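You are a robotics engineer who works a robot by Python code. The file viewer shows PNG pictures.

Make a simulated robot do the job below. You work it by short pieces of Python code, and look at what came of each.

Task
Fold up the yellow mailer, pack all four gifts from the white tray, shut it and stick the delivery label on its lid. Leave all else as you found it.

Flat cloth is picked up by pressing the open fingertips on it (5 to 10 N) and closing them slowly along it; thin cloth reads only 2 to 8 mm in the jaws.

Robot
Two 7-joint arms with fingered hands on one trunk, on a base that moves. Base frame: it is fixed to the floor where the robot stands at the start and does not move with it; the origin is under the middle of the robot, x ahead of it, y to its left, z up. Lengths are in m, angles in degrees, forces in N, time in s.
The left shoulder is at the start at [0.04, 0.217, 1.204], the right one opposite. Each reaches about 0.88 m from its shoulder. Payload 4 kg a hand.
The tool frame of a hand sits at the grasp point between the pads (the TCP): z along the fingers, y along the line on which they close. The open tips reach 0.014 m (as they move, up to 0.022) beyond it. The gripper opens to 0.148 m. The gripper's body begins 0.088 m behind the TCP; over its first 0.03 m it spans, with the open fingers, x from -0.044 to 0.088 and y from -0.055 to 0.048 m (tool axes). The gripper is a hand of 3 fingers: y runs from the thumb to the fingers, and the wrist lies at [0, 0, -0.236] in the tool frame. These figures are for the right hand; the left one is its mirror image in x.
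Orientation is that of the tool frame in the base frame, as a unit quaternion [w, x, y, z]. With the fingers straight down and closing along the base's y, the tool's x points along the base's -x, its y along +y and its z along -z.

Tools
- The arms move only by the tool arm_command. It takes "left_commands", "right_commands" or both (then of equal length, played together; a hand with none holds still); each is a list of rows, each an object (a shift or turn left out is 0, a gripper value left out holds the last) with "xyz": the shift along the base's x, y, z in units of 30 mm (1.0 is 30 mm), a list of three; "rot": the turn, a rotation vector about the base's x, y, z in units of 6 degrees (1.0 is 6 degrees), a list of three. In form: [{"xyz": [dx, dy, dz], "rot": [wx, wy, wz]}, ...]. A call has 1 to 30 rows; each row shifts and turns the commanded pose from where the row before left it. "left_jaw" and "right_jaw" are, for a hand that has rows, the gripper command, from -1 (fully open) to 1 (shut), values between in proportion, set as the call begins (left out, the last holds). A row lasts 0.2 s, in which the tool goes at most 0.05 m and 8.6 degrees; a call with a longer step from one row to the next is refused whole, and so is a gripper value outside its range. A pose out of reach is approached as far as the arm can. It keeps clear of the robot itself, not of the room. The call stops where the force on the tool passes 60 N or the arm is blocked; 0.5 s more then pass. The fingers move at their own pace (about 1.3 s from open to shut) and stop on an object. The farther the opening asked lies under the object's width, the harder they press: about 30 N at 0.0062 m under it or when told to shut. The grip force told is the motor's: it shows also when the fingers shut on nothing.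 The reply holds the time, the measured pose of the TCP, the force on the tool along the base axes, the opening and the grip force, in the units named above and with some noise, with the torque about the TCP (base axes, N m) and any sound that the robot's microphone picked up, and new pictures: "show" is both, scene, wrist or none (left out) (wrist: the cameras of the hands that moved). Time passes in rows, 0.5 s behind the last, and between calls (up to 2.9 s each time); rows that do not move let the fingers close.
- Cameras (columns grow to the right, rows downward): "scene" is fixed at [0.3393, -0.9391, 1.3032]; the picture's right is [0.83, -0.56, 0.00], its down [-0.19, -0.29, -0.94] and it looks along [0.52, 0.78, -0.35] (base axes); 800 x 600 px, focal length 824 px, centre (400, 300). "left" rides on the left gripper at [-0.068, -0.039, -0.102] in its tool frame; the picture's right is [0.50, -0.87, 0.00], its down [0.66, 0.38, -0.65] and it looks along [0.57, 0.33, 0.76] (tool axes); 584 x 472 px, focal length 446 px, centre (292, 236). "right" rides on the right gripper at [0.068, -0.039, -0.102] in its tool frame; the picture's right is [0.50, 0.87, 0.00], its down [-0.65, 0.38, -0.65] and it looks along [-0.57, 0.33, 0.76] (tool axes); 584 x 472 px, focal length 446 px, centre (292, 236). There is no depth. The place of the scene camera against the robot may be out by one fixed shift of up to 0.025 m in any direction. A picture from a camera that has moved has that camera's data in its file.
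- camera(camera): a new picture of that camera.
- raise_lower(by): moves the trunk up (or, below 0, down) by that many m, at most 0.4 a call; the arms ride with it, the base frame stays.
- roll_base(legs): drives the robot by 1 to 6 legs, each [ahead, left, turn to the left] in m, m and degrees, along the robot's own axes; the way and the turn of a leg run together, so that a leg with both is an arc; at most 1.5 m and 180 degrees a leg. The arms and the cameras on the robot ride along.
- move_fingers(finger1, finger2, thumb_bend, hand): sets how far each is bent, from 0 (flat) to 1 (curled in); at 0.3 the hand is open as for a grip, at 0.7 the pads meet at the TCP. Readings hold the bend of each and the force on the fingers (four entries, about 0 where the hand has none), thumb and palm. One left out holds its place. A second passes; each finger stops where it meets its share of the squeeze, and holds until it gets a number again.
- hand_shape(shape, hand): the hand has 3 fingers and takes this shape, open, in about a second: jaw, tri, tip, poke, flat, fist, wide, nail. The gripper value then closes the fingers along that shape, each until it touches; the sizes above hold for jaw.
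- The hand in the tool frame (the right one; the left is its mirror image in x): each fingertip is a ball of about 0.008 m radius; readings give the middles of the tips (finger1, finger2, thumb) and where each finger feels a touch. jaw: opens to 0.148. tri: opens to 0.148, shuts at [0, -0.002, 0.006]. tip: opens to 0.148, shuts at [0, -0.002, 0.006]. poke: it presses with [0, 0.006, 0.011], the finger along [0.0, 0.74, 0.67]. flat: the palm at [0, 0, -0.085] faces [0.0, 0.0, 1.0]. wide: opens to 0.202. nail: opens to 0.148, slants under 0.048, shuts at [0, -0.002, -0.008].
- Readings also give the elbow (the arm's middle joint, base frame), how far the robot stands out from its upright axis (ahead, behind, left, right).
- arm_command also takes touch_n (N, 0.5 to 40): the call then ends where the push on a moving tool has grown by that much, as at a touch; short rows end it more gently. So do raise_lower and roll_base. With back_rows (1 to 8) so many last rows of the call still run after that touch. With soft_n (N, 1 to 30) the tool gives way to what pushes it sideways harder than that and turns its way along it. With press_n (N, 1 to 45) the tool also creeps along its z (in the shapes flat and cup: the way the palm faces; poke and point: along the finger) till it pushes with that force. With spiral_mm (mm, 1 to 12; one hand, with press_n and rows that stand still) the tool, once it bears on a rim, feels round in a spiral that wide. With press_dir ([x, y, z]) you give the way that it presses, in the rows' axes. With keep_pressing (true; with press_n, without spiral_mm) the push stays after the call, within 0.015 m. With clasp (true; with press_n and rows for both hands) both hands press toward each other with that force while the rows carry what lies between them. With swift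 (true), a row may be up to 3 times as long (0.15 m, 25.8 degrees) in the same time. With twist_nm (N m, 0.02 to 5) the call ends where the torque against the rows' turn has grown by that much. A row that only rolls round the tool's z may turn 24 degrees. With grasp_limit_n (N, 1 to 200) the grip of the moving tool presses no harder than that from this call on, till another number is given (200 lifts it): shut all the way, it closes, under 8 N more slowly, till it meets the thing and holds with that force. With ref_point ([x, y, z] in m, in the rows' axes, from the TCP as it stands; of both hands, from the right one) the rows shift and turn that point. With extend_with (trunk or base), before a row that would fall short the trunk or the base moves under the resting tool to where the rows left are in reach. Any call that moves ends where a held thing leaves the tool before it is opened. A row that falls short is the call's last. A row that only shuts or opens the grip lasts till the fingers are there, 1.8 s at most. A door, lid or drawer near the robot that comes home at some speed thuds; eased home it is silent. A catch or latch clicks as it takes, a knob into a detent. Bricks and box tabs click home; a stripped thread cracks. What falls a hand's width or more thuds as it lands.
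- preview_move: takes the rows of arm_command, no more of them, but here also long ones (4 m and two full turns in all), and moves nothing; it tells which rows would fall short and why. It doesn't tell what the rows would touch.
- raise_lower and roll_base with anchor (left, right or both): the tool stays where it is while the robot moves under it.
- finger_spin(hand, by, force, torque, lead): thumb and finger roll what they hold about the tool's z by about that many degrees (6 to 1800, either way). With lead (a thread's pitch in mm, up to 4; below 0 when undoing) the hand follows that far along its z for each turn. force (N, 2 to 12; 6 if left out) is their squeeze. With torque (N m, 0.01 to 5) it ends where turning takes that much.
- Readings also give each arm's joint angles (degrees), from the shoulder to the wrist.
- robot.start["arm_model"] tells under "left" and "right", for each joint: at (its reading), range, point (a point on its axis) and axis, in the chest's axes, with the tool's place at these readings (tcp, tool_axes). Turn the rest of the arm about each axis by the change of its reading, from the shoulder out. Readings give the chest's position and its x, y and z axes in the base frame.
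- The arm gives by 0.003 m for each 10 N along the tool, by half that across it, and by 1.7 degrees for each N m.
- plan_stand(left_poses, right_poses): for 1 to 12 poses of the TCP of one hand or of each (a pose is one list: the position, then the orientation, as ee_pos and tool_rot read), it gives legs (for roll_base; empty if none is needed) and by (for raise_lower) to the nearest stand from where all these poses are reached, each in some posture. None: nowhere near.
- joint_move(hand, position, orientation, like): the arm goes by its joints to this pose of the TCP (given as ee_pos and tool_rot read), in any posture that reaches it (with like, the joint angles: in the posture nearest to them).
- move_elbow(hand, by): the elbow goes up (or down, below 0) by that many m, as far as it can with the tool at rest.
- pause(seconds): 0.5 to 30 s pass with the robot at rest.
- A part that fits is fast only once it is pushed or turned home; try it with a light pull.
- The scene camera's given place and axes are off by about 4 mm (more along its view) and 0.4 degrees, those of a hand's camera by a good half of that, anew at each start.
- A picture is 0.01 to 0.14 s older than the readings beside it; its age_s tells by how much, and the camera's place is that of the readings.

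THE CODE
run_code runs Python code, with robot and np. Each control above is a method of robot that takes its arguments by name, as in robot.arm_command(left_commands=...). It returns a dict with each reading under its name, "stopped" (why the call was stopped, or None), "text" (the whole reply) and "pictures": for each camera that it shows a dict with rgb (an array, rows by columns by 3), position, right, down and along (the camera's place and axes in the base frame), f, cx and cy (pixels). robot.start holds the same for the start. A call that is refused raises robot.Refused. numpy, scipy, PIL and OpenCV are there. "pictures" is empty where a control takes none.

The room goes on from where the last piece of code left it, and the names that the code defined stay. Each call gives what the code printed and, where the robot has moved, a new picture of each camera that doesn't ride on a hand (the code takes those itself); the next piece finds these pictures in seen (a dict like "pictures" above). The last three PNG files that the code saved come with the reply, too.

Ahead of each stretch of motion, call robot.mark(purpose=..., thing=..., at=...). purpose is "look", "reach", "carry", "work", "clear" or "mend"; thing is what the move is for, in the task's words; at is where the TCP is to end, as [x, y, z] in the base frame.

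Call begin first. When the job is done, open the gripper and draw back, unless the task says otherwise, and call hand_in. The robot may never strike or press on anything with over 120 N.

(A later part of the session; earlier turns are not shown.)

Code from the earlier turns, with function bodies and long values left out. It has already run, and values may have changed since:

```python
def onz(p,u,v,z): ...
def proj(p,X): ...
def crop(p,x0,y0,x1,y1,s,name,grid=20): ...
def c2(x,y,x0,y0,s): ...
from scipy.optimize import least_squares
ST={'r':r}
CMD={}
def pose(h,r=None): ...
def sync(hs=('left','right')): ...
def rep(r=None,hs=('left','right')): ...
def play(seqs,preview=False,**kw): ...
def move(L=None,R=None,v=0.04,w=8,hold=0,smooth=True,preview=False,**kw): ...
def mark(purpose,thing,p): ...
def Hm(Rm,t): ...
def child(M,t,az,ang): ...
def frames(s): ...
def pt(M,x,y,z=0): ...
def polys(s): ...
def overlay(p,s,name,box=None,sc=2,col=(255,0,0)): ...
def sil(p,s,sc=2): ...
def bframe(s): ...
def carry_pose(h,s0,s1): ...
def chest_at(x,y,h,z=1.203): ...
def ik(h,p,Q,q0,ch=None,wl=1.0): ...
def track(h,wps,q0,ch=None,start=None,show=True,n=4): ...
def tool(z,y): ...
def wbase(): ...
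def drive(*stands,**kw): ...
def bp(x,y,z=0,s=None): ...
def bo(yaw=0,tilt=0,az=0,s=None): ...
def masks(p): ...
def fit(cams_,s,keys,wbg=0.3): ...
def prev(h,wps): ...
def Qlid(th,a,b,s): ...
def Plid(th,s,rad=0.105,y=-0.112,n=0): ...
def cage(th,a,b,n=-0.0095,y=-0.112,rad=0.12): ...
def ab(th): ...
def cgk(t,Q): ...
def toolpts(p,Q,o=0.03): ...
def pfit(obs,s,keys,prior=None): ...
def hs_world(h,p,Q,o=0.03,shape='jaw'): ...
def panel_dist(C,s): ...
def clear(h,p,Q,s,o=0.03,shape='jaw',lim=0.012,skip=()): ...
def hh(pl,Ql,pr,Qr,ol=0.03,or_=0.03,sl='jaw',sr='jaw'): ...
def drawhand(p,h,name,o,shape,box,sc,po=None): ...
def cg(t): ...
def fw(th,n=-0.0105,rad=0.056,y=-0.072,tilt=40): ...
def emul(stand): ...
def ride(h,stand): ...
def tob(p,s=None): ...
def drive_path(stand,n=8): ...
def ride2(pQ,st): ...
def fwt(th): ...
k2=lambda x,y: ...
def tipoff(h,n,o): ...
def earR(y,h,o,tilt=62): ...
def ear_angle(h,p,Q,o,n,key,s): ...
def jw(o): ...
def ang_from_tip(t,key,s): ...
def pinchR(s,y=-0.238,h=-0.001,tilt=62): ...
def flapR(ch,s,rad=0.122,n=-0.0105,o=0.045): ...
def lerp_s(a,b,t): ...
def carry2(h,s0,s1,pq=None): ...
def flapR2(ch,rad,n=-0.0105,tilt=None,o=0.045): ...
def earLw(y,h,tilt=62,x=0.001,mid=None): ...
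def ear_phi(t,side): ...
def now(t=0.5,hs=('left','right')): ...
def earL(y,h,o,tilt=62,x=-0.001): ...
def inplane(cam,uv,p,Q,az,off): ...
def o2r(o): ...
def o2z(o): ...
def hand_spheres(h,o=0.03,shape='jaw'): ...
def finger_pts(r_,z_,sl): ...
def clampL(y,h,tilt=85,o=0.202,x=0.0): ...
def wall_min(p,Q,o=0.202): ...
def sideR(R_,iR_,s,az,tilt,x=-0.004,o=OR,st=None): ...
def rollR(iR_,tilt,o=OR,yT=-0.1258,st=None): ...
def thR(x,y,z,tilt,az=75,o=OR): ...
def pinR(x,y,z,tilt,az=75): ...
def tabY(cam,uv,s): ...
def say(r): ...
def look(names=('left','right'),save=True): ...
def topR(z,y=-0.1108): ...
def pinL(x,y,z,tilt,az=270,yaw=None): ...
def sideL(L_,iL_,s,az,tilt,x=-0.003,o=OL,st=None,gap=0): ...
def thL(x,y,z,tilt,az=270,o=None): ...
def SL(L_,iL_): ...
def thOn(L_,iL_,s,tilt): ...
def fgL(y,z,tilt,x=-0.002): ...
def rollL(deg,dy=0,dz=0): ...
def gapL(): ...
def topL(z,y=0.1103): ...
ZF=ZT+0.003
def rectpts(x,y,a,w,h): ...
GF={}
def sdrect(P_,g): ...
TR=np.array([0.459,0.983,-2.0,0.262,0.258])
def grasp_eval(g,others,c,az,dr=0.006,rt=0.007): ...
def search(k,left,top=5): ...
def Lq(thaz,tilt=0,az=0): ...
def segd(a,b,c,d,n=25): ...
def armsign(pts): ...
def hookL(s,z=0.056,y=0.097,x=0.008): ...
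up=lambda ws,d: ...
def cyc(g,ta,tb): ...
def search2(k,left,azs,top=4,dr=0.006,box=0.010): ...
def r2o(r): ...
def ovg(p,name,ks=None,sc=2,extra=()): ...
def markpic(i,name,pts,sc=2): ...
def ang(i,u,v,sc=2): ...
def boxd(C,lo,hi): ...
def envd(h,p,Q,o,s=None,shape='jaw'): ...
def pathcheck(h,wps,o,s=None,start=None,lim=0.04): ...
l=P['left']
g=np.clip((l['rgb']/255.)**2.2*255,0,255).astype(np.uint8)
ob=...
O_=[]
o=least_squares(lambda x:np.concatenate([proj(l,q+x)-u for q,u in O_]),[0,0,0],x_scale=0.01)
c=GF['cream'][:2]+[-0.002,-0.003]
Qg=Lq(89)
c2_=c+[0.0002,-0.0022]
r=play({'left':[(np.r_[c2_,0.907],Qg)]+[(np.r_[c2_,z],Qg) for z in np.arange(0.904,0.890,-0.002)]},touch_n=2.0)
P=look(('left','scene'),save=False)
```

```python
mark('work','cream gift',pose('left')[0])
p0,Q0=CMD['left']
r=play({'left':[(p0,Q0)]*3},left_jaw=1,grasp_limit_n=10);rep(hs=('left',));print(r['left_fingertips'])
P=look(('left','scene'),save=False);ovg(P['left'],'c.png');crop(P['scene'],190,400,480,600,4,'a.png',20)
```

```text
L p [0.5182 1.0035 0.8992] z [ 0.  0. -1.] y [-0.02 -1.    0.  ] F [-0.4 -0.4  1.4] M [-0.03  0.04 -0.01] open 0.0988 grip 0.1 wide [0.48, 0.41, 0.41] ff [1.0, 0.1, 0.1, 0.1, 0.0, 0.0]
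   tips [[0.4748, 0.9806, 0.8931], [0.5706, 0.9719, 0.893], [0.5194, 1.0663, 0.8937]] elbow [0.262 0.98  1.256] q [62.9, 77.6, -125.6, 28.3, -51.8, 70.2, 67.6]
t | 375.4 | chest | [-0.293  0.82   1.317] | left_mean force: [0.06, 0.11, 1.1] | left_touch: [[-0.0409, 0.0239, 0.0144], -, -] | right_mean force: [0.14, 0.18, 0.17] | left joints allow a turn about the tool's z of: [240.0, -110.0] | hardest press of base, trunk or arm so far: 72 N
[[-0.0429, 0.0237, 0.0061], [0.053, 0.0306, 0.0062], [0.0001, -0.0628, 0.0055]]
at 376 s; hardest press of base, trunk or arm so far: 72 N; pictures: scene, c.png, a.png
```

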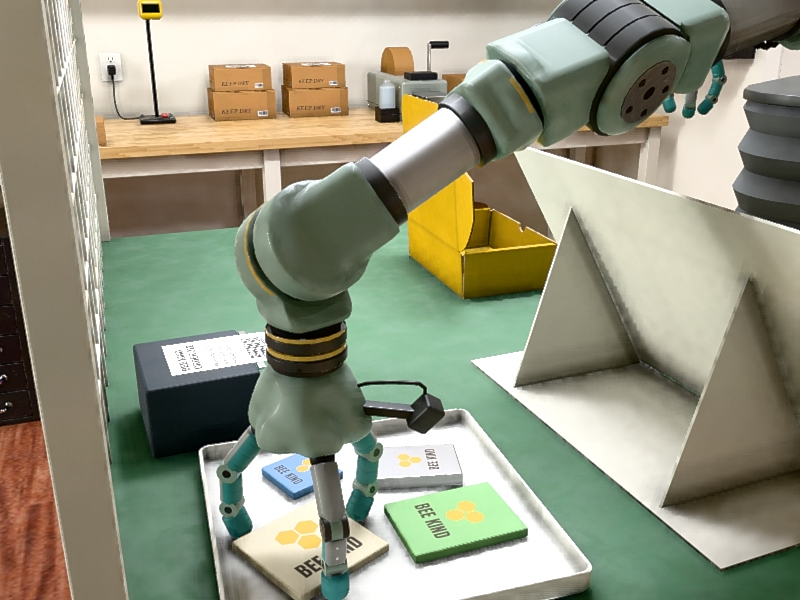

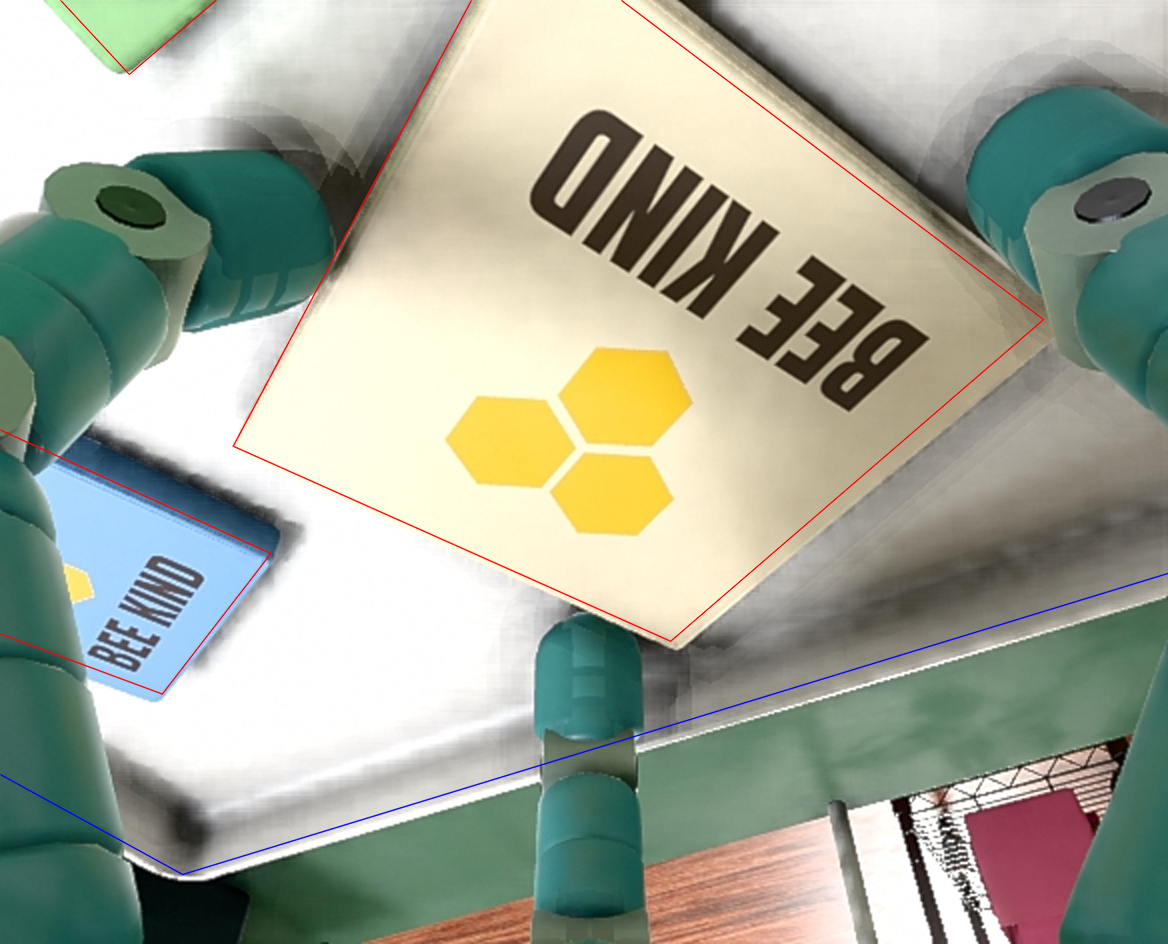

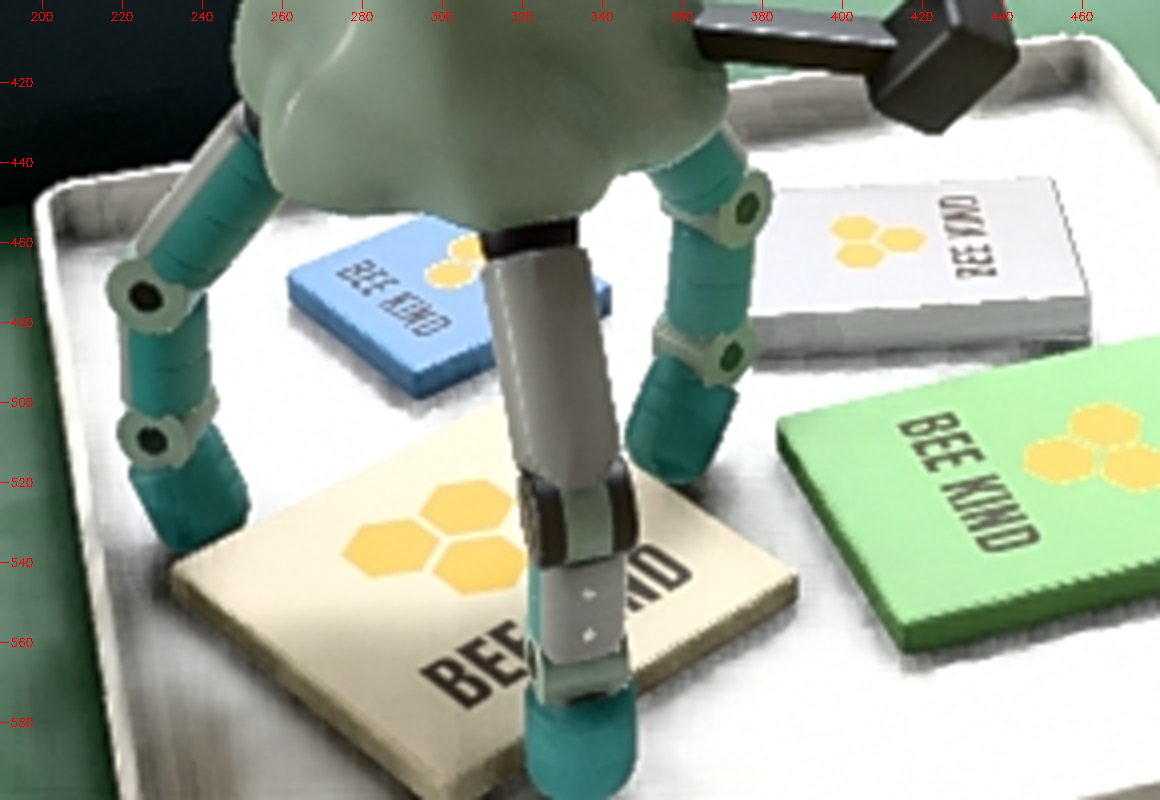

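```python
now(1.2,('left',));print(ST['r']['left_fingertips'])
P=look(('left','scene'),save=False);ovg(P['left'],'c.png');crop(P['scene'],190,400,480,600,4,'a.png',20)
```

```text
L p [0.5187 1.0046 0.9033] z [ 0.01  0.   -1.  ] y [-0.02 -1.   -0.  ] F [-2.6 -1.2 10.7] M [ 0.2  -0.15 -0.06] open 0.0765 grip 9.4 wide [0.61, 0.46, 0.46] ff [3.8, 5.0, 0.0, 0.0, 6.2, 0.1]
   tips [[0.4973, 0.9932, 0.8991], [0.5623, 0.9757, 0.8974], [0.5195, 1.0563, 0.8978]] elbow [0.265 0.982 1.257] q [63.8, 77.8, -125.8, 28.6, -52.6, 69.9, 68.1]
t | 378.4 | chest | [-0.297  0.819  1.317] | left_mean force: [2.35, -0.4, 7.18] | left_touch: [[-0.0189, 0.0162, 0.0133], [0.0434, 0.0259, 0.0112], [0.0001, -0.0518, 0.0126]] | right_mean force: [-0.07, 0.22, 0.1] | hardest press of base, trunk or arm so far: 72 N
[[-0.0212, 0.0118, 0.004], [0.0441, 0.0281, 0.006], [-0.0002, -0.0517, 0.0057]]
at 378 s; hardest press of base, trunk or arm so far: 72 N; pictures: scene, c.png, a.png
```

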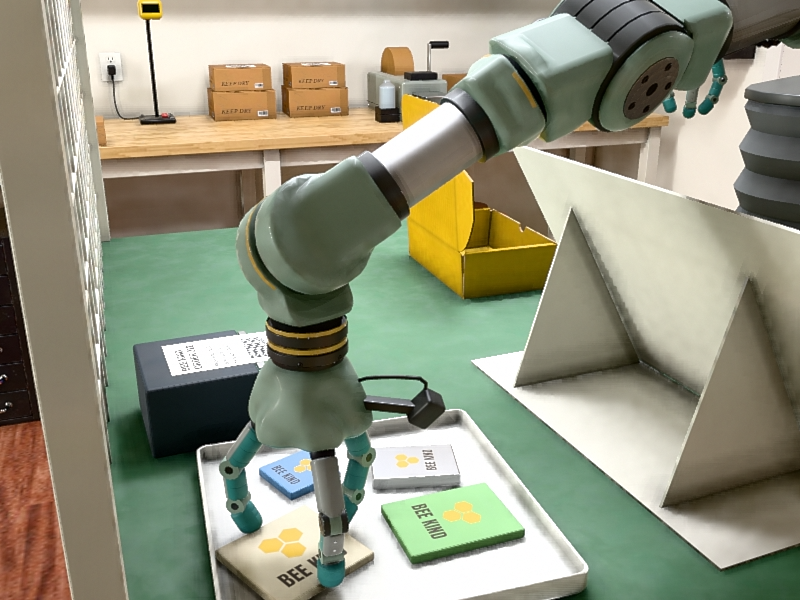

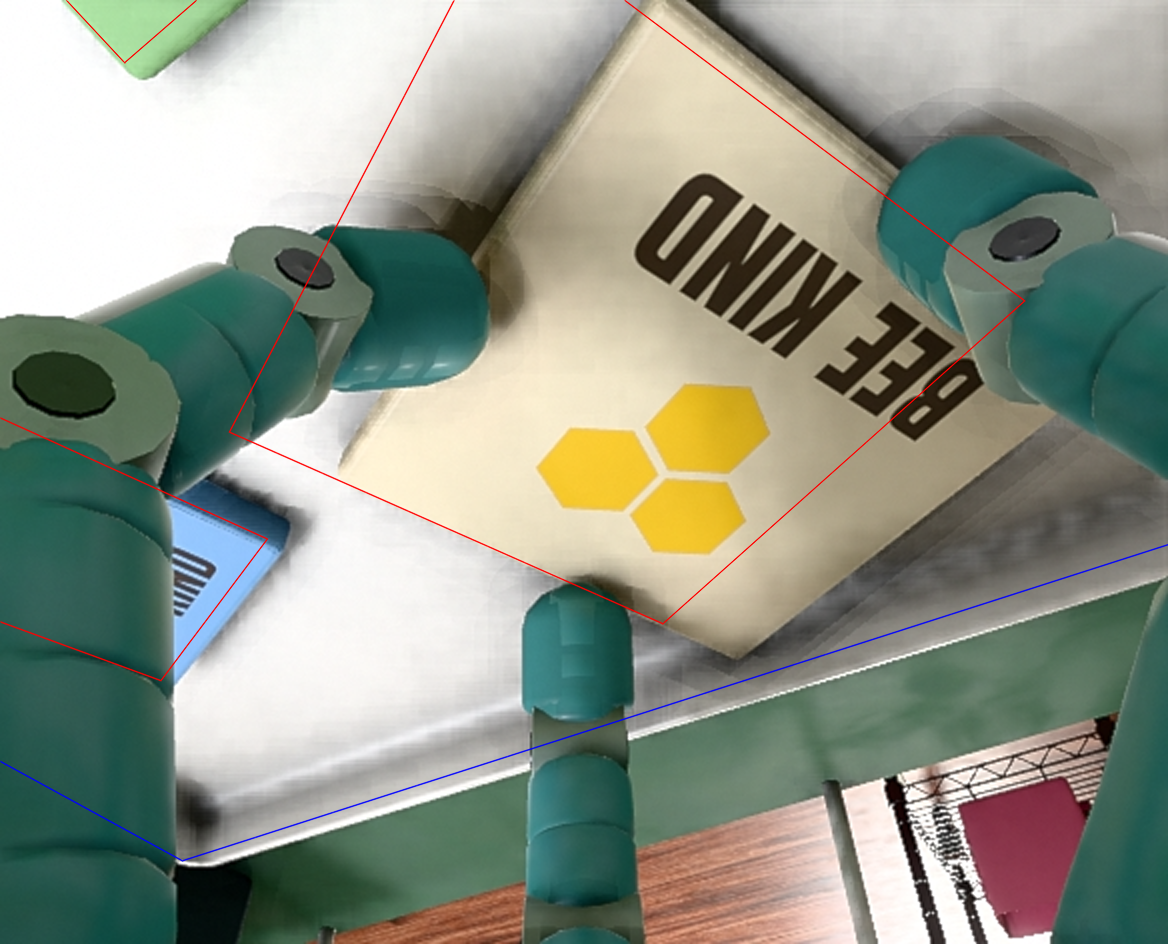

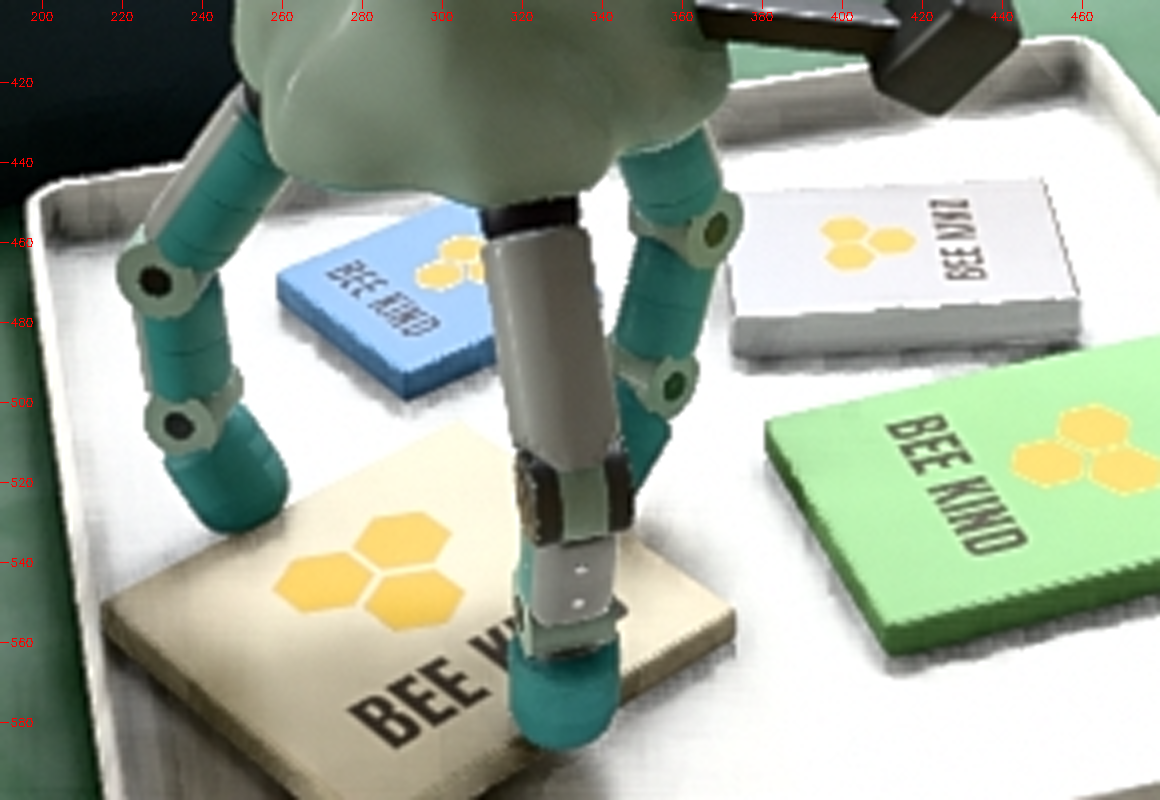

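```python
l=P['left'];S_=P['scene']
def gfit(k,obs,free=(0,1,2)):
    g=GF[k].copy();free=list(free)
    def mk(x): h=g.copy();h[free]=x;return np.c_[rectpts(*h[:5]),np.full(4,ZF+h[5])]
    idx=[np.linalg.norm(mk(g[free])[:,:2]-onz(p,*u,ZF+g[5])[:2],axis=1).argmin() for p,u in obs]
    o=least_squares(lambda x:np.concatenate([(onz(p,*u,mk(x)[i][2])-mk(x)[i])[:2]*1000*(1 if p['f']<600 else .5) for (p,u),i in zip(obs,idx)]),g[free],x_scale=[[.01,.01,5,.01,.01,.01][i] for i in free])
    g[free]=o.x;print(k,g.round(4),'res mm',o.fun.round(1));return g
ZF=0.8842
for u in[(457,422),(735,610),(102,605)]: print(onz(S_,*c2(*u,190,400,4),0.891).round(4))
for u in[(340,468),(738,658)]: print(onz(l,*c2(*u,0,0,2),0.891).round(4))
GF['cream'][3:5]=0.0892
GF['cream']=gfit('cream',[(l,c2(338,468,0,0,2)),(l,c2(739,660,0,0,2))])
for k in('blue','grey','green'): GF[k][:2]+=[0.003,0.0005]
TR[0]+=0.003
ovg(l,'c.png');ovg(S_,'a.png')
```

```text
[0.5142 0.9571 0.891 ]
[0.4775 1.0367 0.891 ]
[0.5938 0.9942 0.891 ]
[0.5133 0.9595 0.891 ]
[0.5952 0.9948 0.891 ]
cream [   0.5372    1.0178 -156.8522    0.0892    0.0892    0.0066] res mm [-0.5 -0.2  0.5  0.2]
at 378 s; hardest press of base, trunk or arm so far: 72 N; pictures: c.png, a.png
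```

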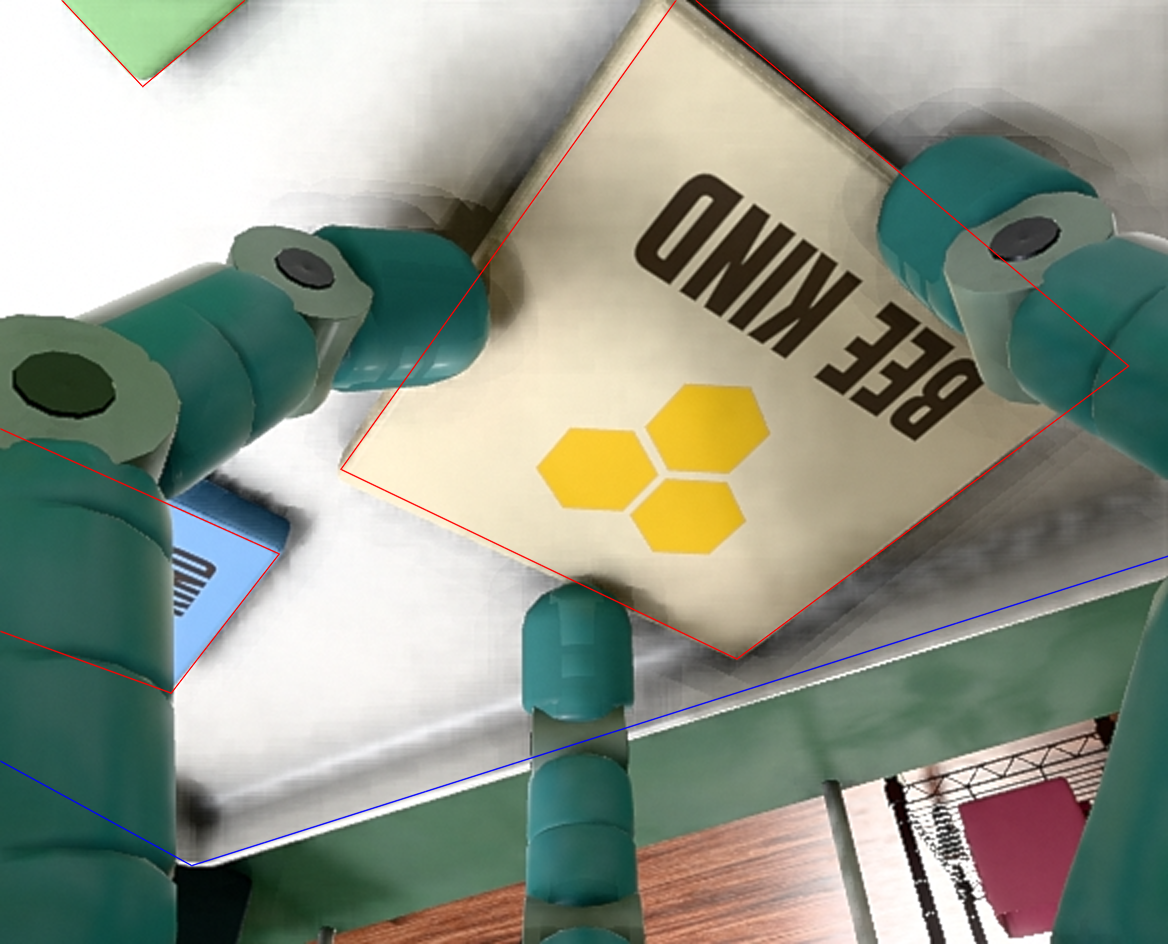

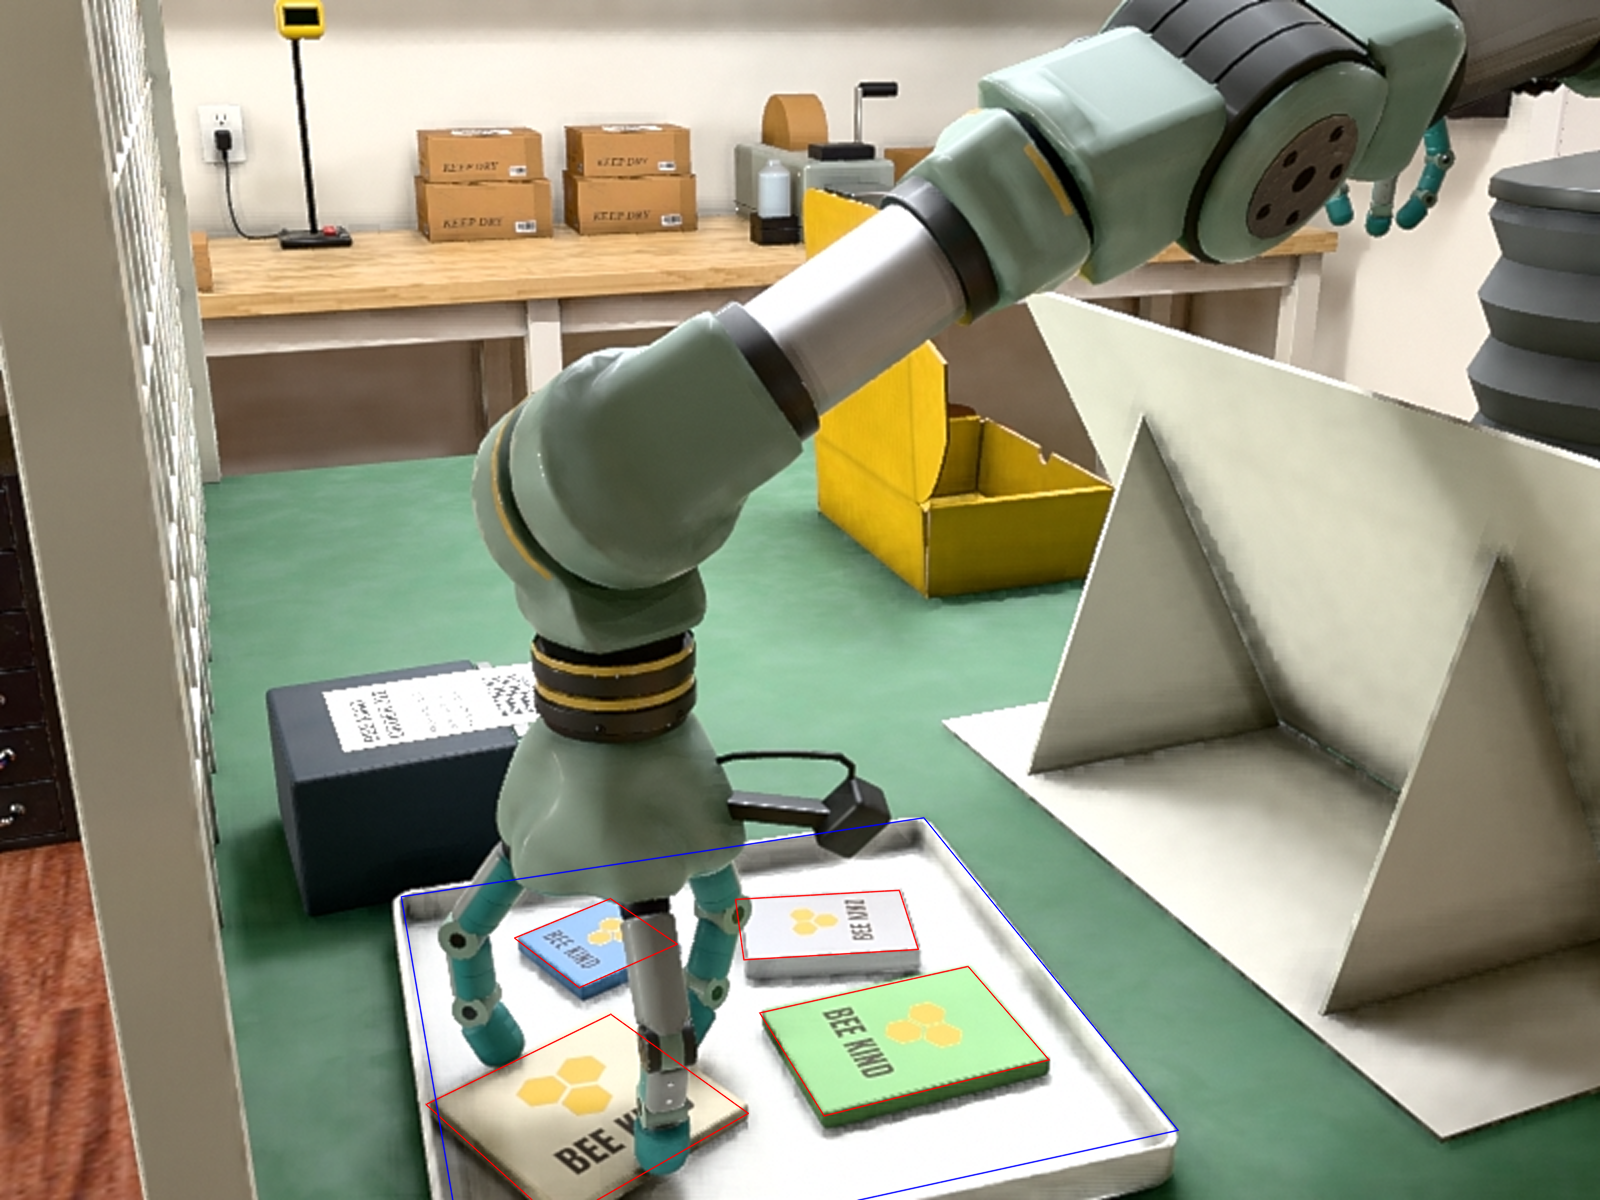

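```python
GF['cream'][:3]=[0.5365,1.0178,-155.3]
def e2(a): return np.array([np.cos(np.radians(a)),np.sin(np.radians(a))])
sync(('left',));p0,Q0=CMD['left']
c=GF['cream'][:2]+0.0325*e2(204.7);Qg=Lq(84.7)
mark('mend','cream gift',np.r_[c,0.899])
r=move(L=[(p0+[0,0,0.012],Q0),(np.r_[c,0.92],Qg)],v=0.012,w=4,left_jaw=jw(r2o(0.066)),hold=1);print(r['stopped'])
r=ST['r']=robot.move_fingers(finger1=0.80,hand='left');rep(hs=('left',));print(r['left_fingertips']);sync(('left',))
P=look(('left','scene'),save=False);ovg(P['left'],'c.png');crop(P['scene'],190,400,480,600,4,'a.png',20)
```

```text
None
L p [0.5067 1.0036 0.9156] z [-0.   -0.01 -1.  ] y [-0.09 -1.    0.01] F [-0.3 -1.2 -0.1] M [ 0.01  0.   -0.02] open 0.0753 grip 0.2 fingers [0.54, 0.39, 0.41] ff [0.0, 0.0, 0.0, 0.1, 0.0, 0.0]
   tips [[0.4725, 0.988, 0.9096], [0.5591, 0.9658, 0.91], [0.5119, 1.0685, 0.9084]] elbow [0.256 1.009 1.283] q [74.6, 84.3, -126.5, 40.6, -64.7, 68.0, 71.8]
t | 381.7 | chest | [-0.293  0.82   1.316] | left_mean force: [0.15, -0.02, 0.11] | right_mean force: [0.03, -0.06, 0.15] | hardest press of base, trunk or arm so far: 72 N
[[-0.0326, 0.0185, 0.0062], [0.0556, 0.033, 0.0057], [-0.0005, -0.0652, 0.0068]]
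at 382 s; hardest press of base, trunk or arm so far: 72 N; pictures: scene, c.png, a.png
```

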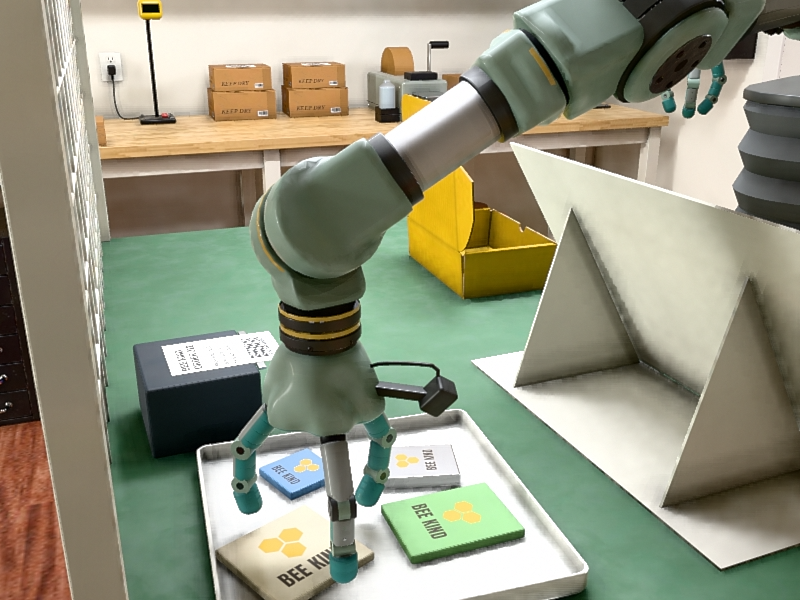

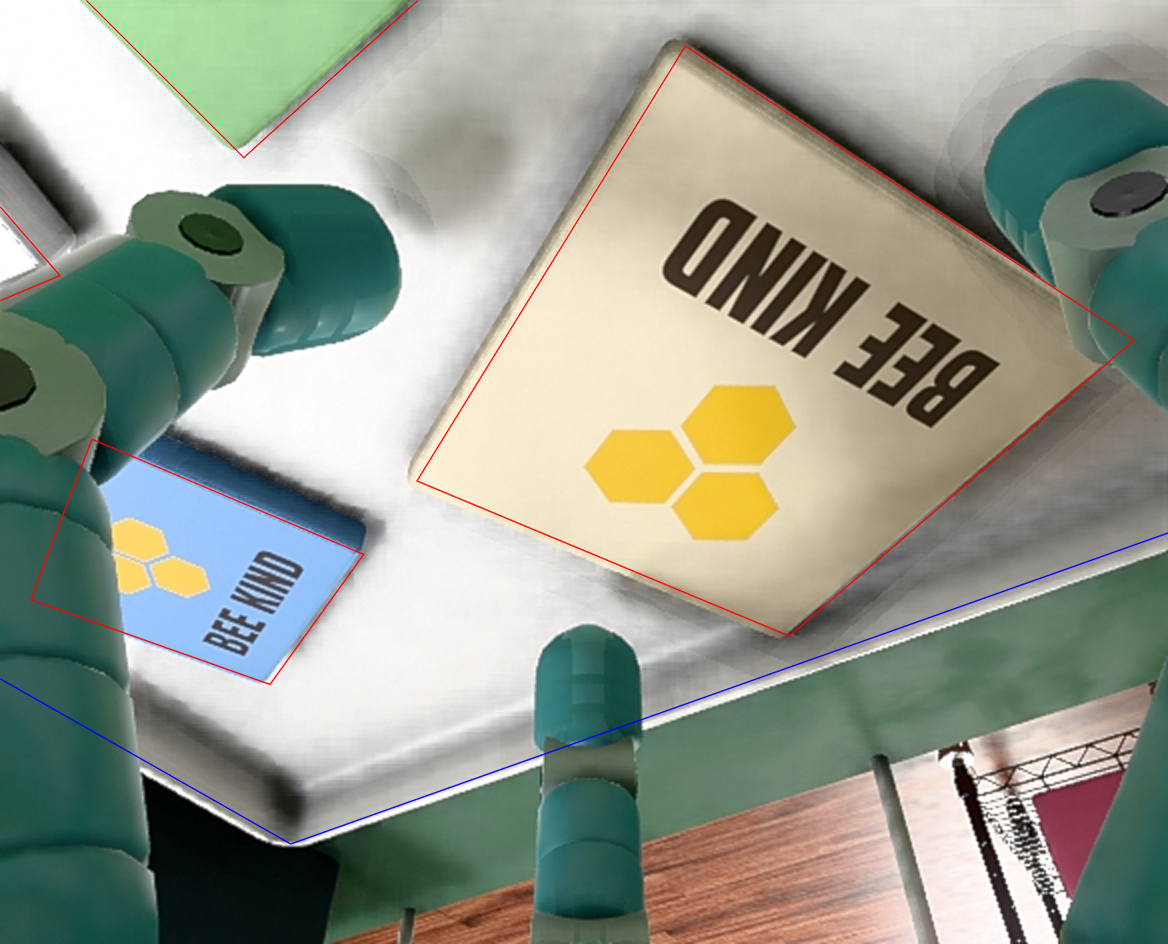

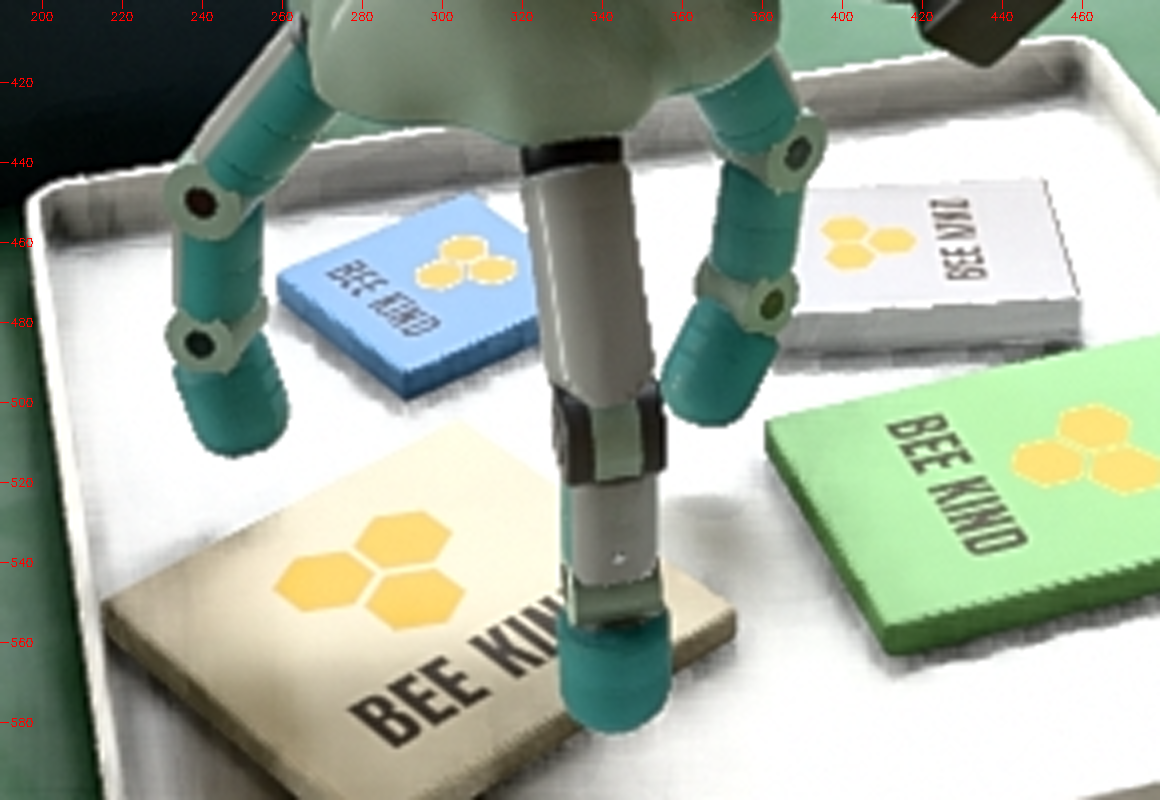

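```python
GF['cream'][:2]=[0.5356,1.0168]
c=GF['cream'][:2]+0.0325*e2(204.7)
r=play({'left':[(np.r_[c,z],Qg) for z in (0.914,0.912,0.910,0.909)]});rep(hs=('left',));print(r['left_fingertips'])
if r['left_bend'][0]>0.76:
    r=play({'left':[(np.r_[c,z],Qg) for z in np.arange(0.906,0.890,-0.002)]},touch_n=4.0);rep(hs=('left',));print(r['left_fingertips'])
P=look(('left','scene'),save=False);ovg(P['left'],'c.png');crop(P['scene'],190,400,480,600,4,'a.png',20)
```

```text
L p [0.5062 1.0038 0.9096] z [-0.  0. -1.] y [-0.1 -1.  -0. ] F [-0.   0.1 -0.4] M [-0.02 -0.    0.  ] open 0.0558 grip 0.1 fingers [0.72, 0.39, 0.41] ff [0.0, 0.0, 0.0, 0.0, 0.1, 0.0]
   tips [[0.4979, 0.999, 0.9113], [0.5583, 0.9656, 0.9036], [0.512, 1.0687, 0.9029]] elbow [0.259 1.007 1.283] q [72.8, 83.5, -126.6, 40.1, -62.9, 66.9, 71.4]
t | 383.2 | chest | [-0.293  0.82   1.316] | left joints allow a turn about the tool's z of: [240.0, -100.0] | hardest press of base, trunk or arm so far: 72 N
[[-0.0078, 0.0056, -0.0017], [0.0556, 0.033, 0.0057], [-0.0005, -0.0652, 0.0068]]
at 383 s; hardest press of base, trunk or arm so far: 72 N; pictures: scene, c.png, a.png
```

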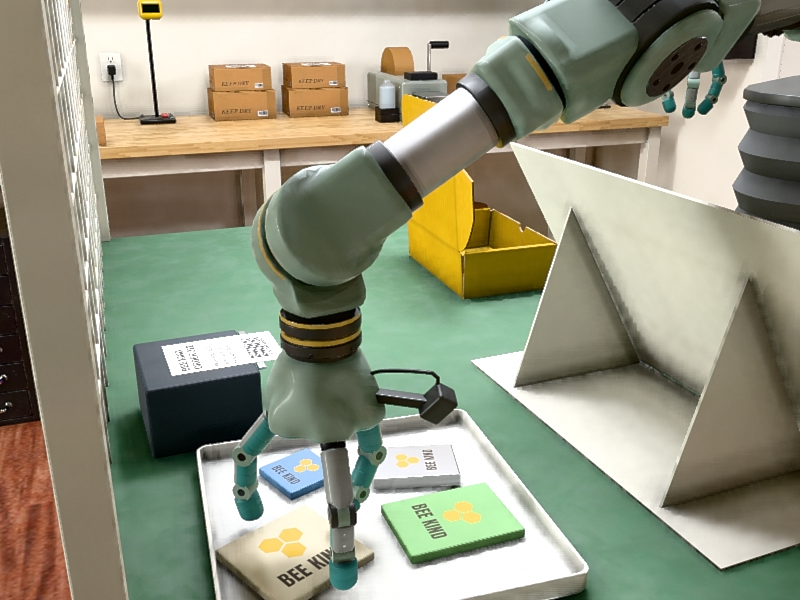

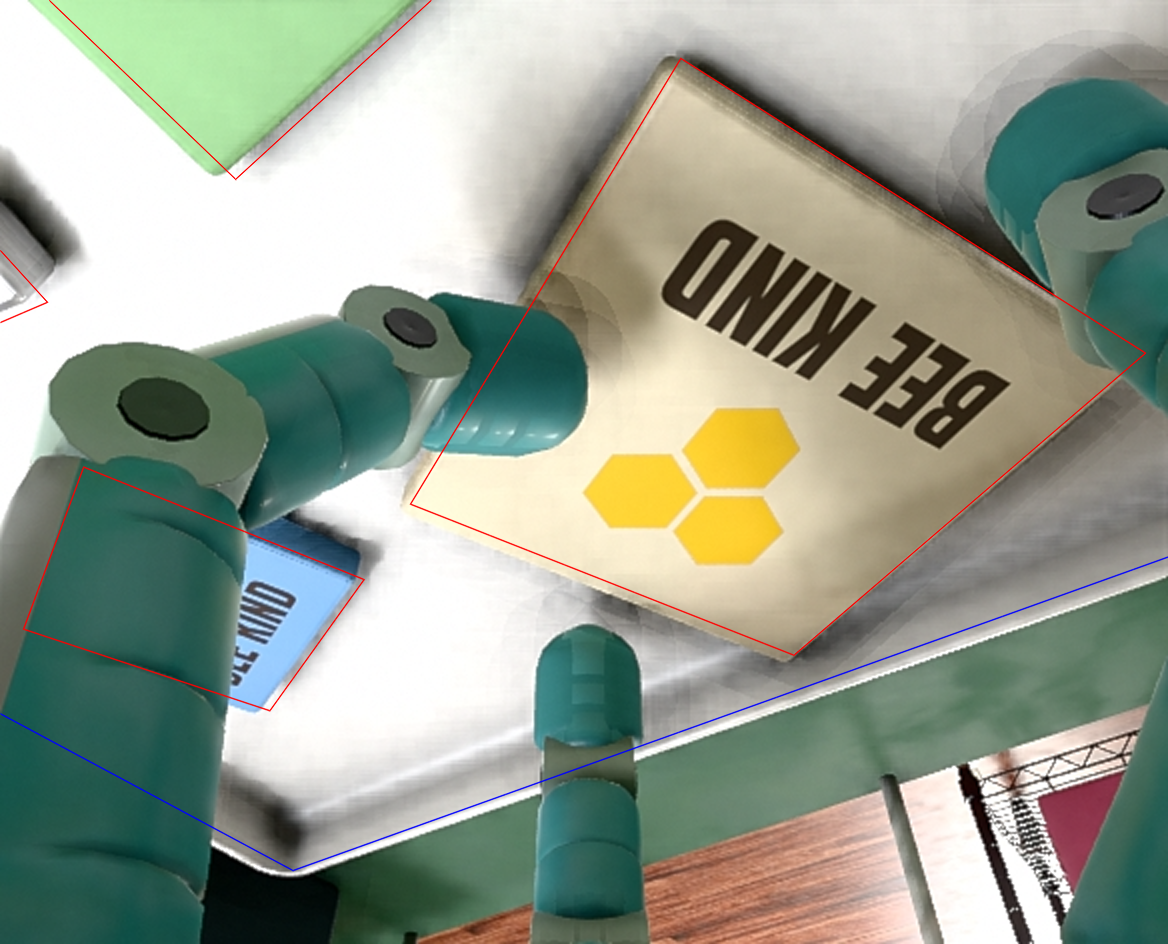

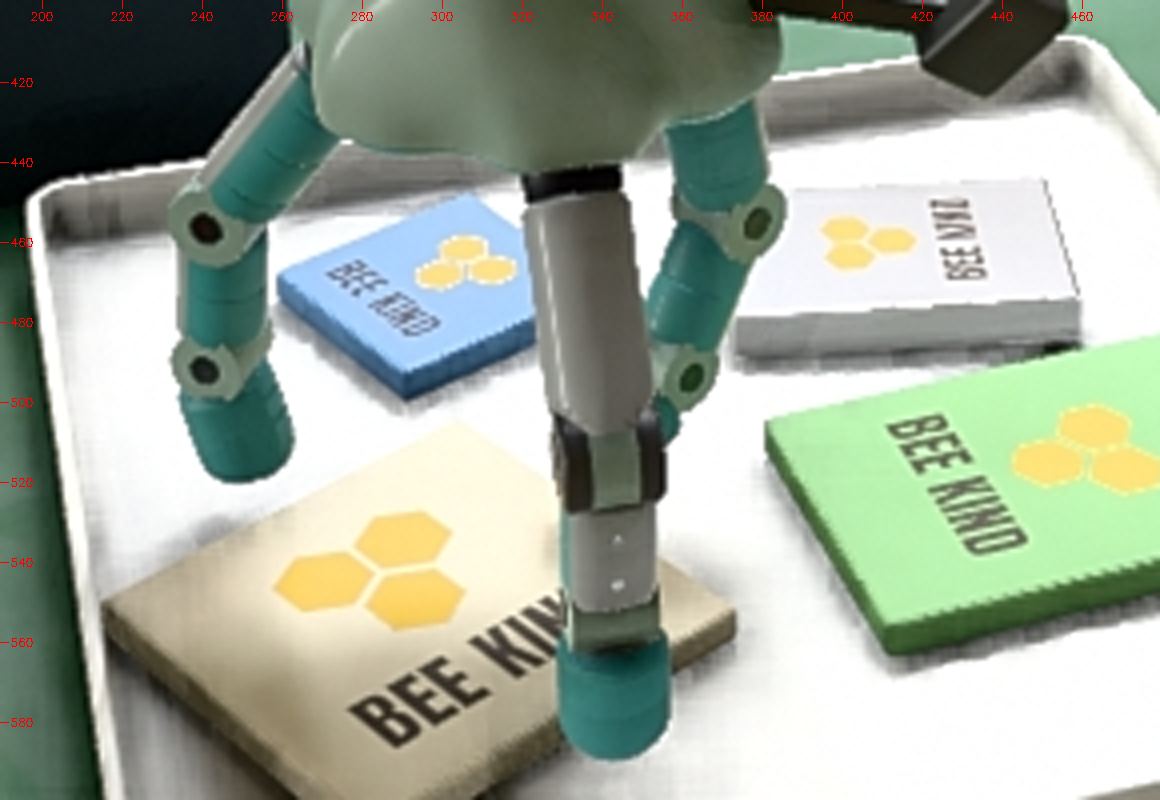

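```python
c=c+[0.0003,-0.0008]
r=play({'left':[(np.r_[c,z],Qg) for z in np.arange(0.906,0.890,-0.002)]},touch_n=4.0);rep(hs=('left',));print(r['left_fingertips'])
P=look(('left','scene'),save=False);ovg(P['left'],'c.png');crop(P['scene'],190,400,480,600,4,'a.png',20)
```

```text
L p [0.5063 1.0027 0.8983] z [-0. -0. -1.] y [-0.1 -1.   0. ] F [-0.3  0.   1. ] M [-0.04  0.01  0.  ] open 0.0487 grip 0.7 fingers [0.8, 0.39, 0.41] ff [0.0, 1.1, 0.0, 0.0, 0.1, 0.0]
   tips [[0.513, 1.006, 0.9075], [0.5584, 0.9644, 0.8924], [0.5121, 1.0676, 0.8915]] elbow [0.261 1.    1.274] q [68.5, 81.6, -126.2, 37.6, -57.9, 65.7, 69.6]
t | 385.2 | chest | [-0.293  0.82   1.316] | left_touch: [-, [0.0608, 0.0329, 0.0146], -] | left joints allow a turn about the tool's z of: [240.0, -100.0] | hardest press of base, trunk or arm so far: 72 N | stopped in row 8 (left hand): the force on the tool changed by as much as was asked; the commanded pose now lies on the row's line, as far along as the tool got
[[0.0063, -0.004, -0.0092], [0.0556, 0.033, 0.0057], [-0.0005, -0.0652, 0.0068]]
at 385 s; hardest press of base, trunk or arm so far: 72 N; pictures: scene, c.png, a.png
```

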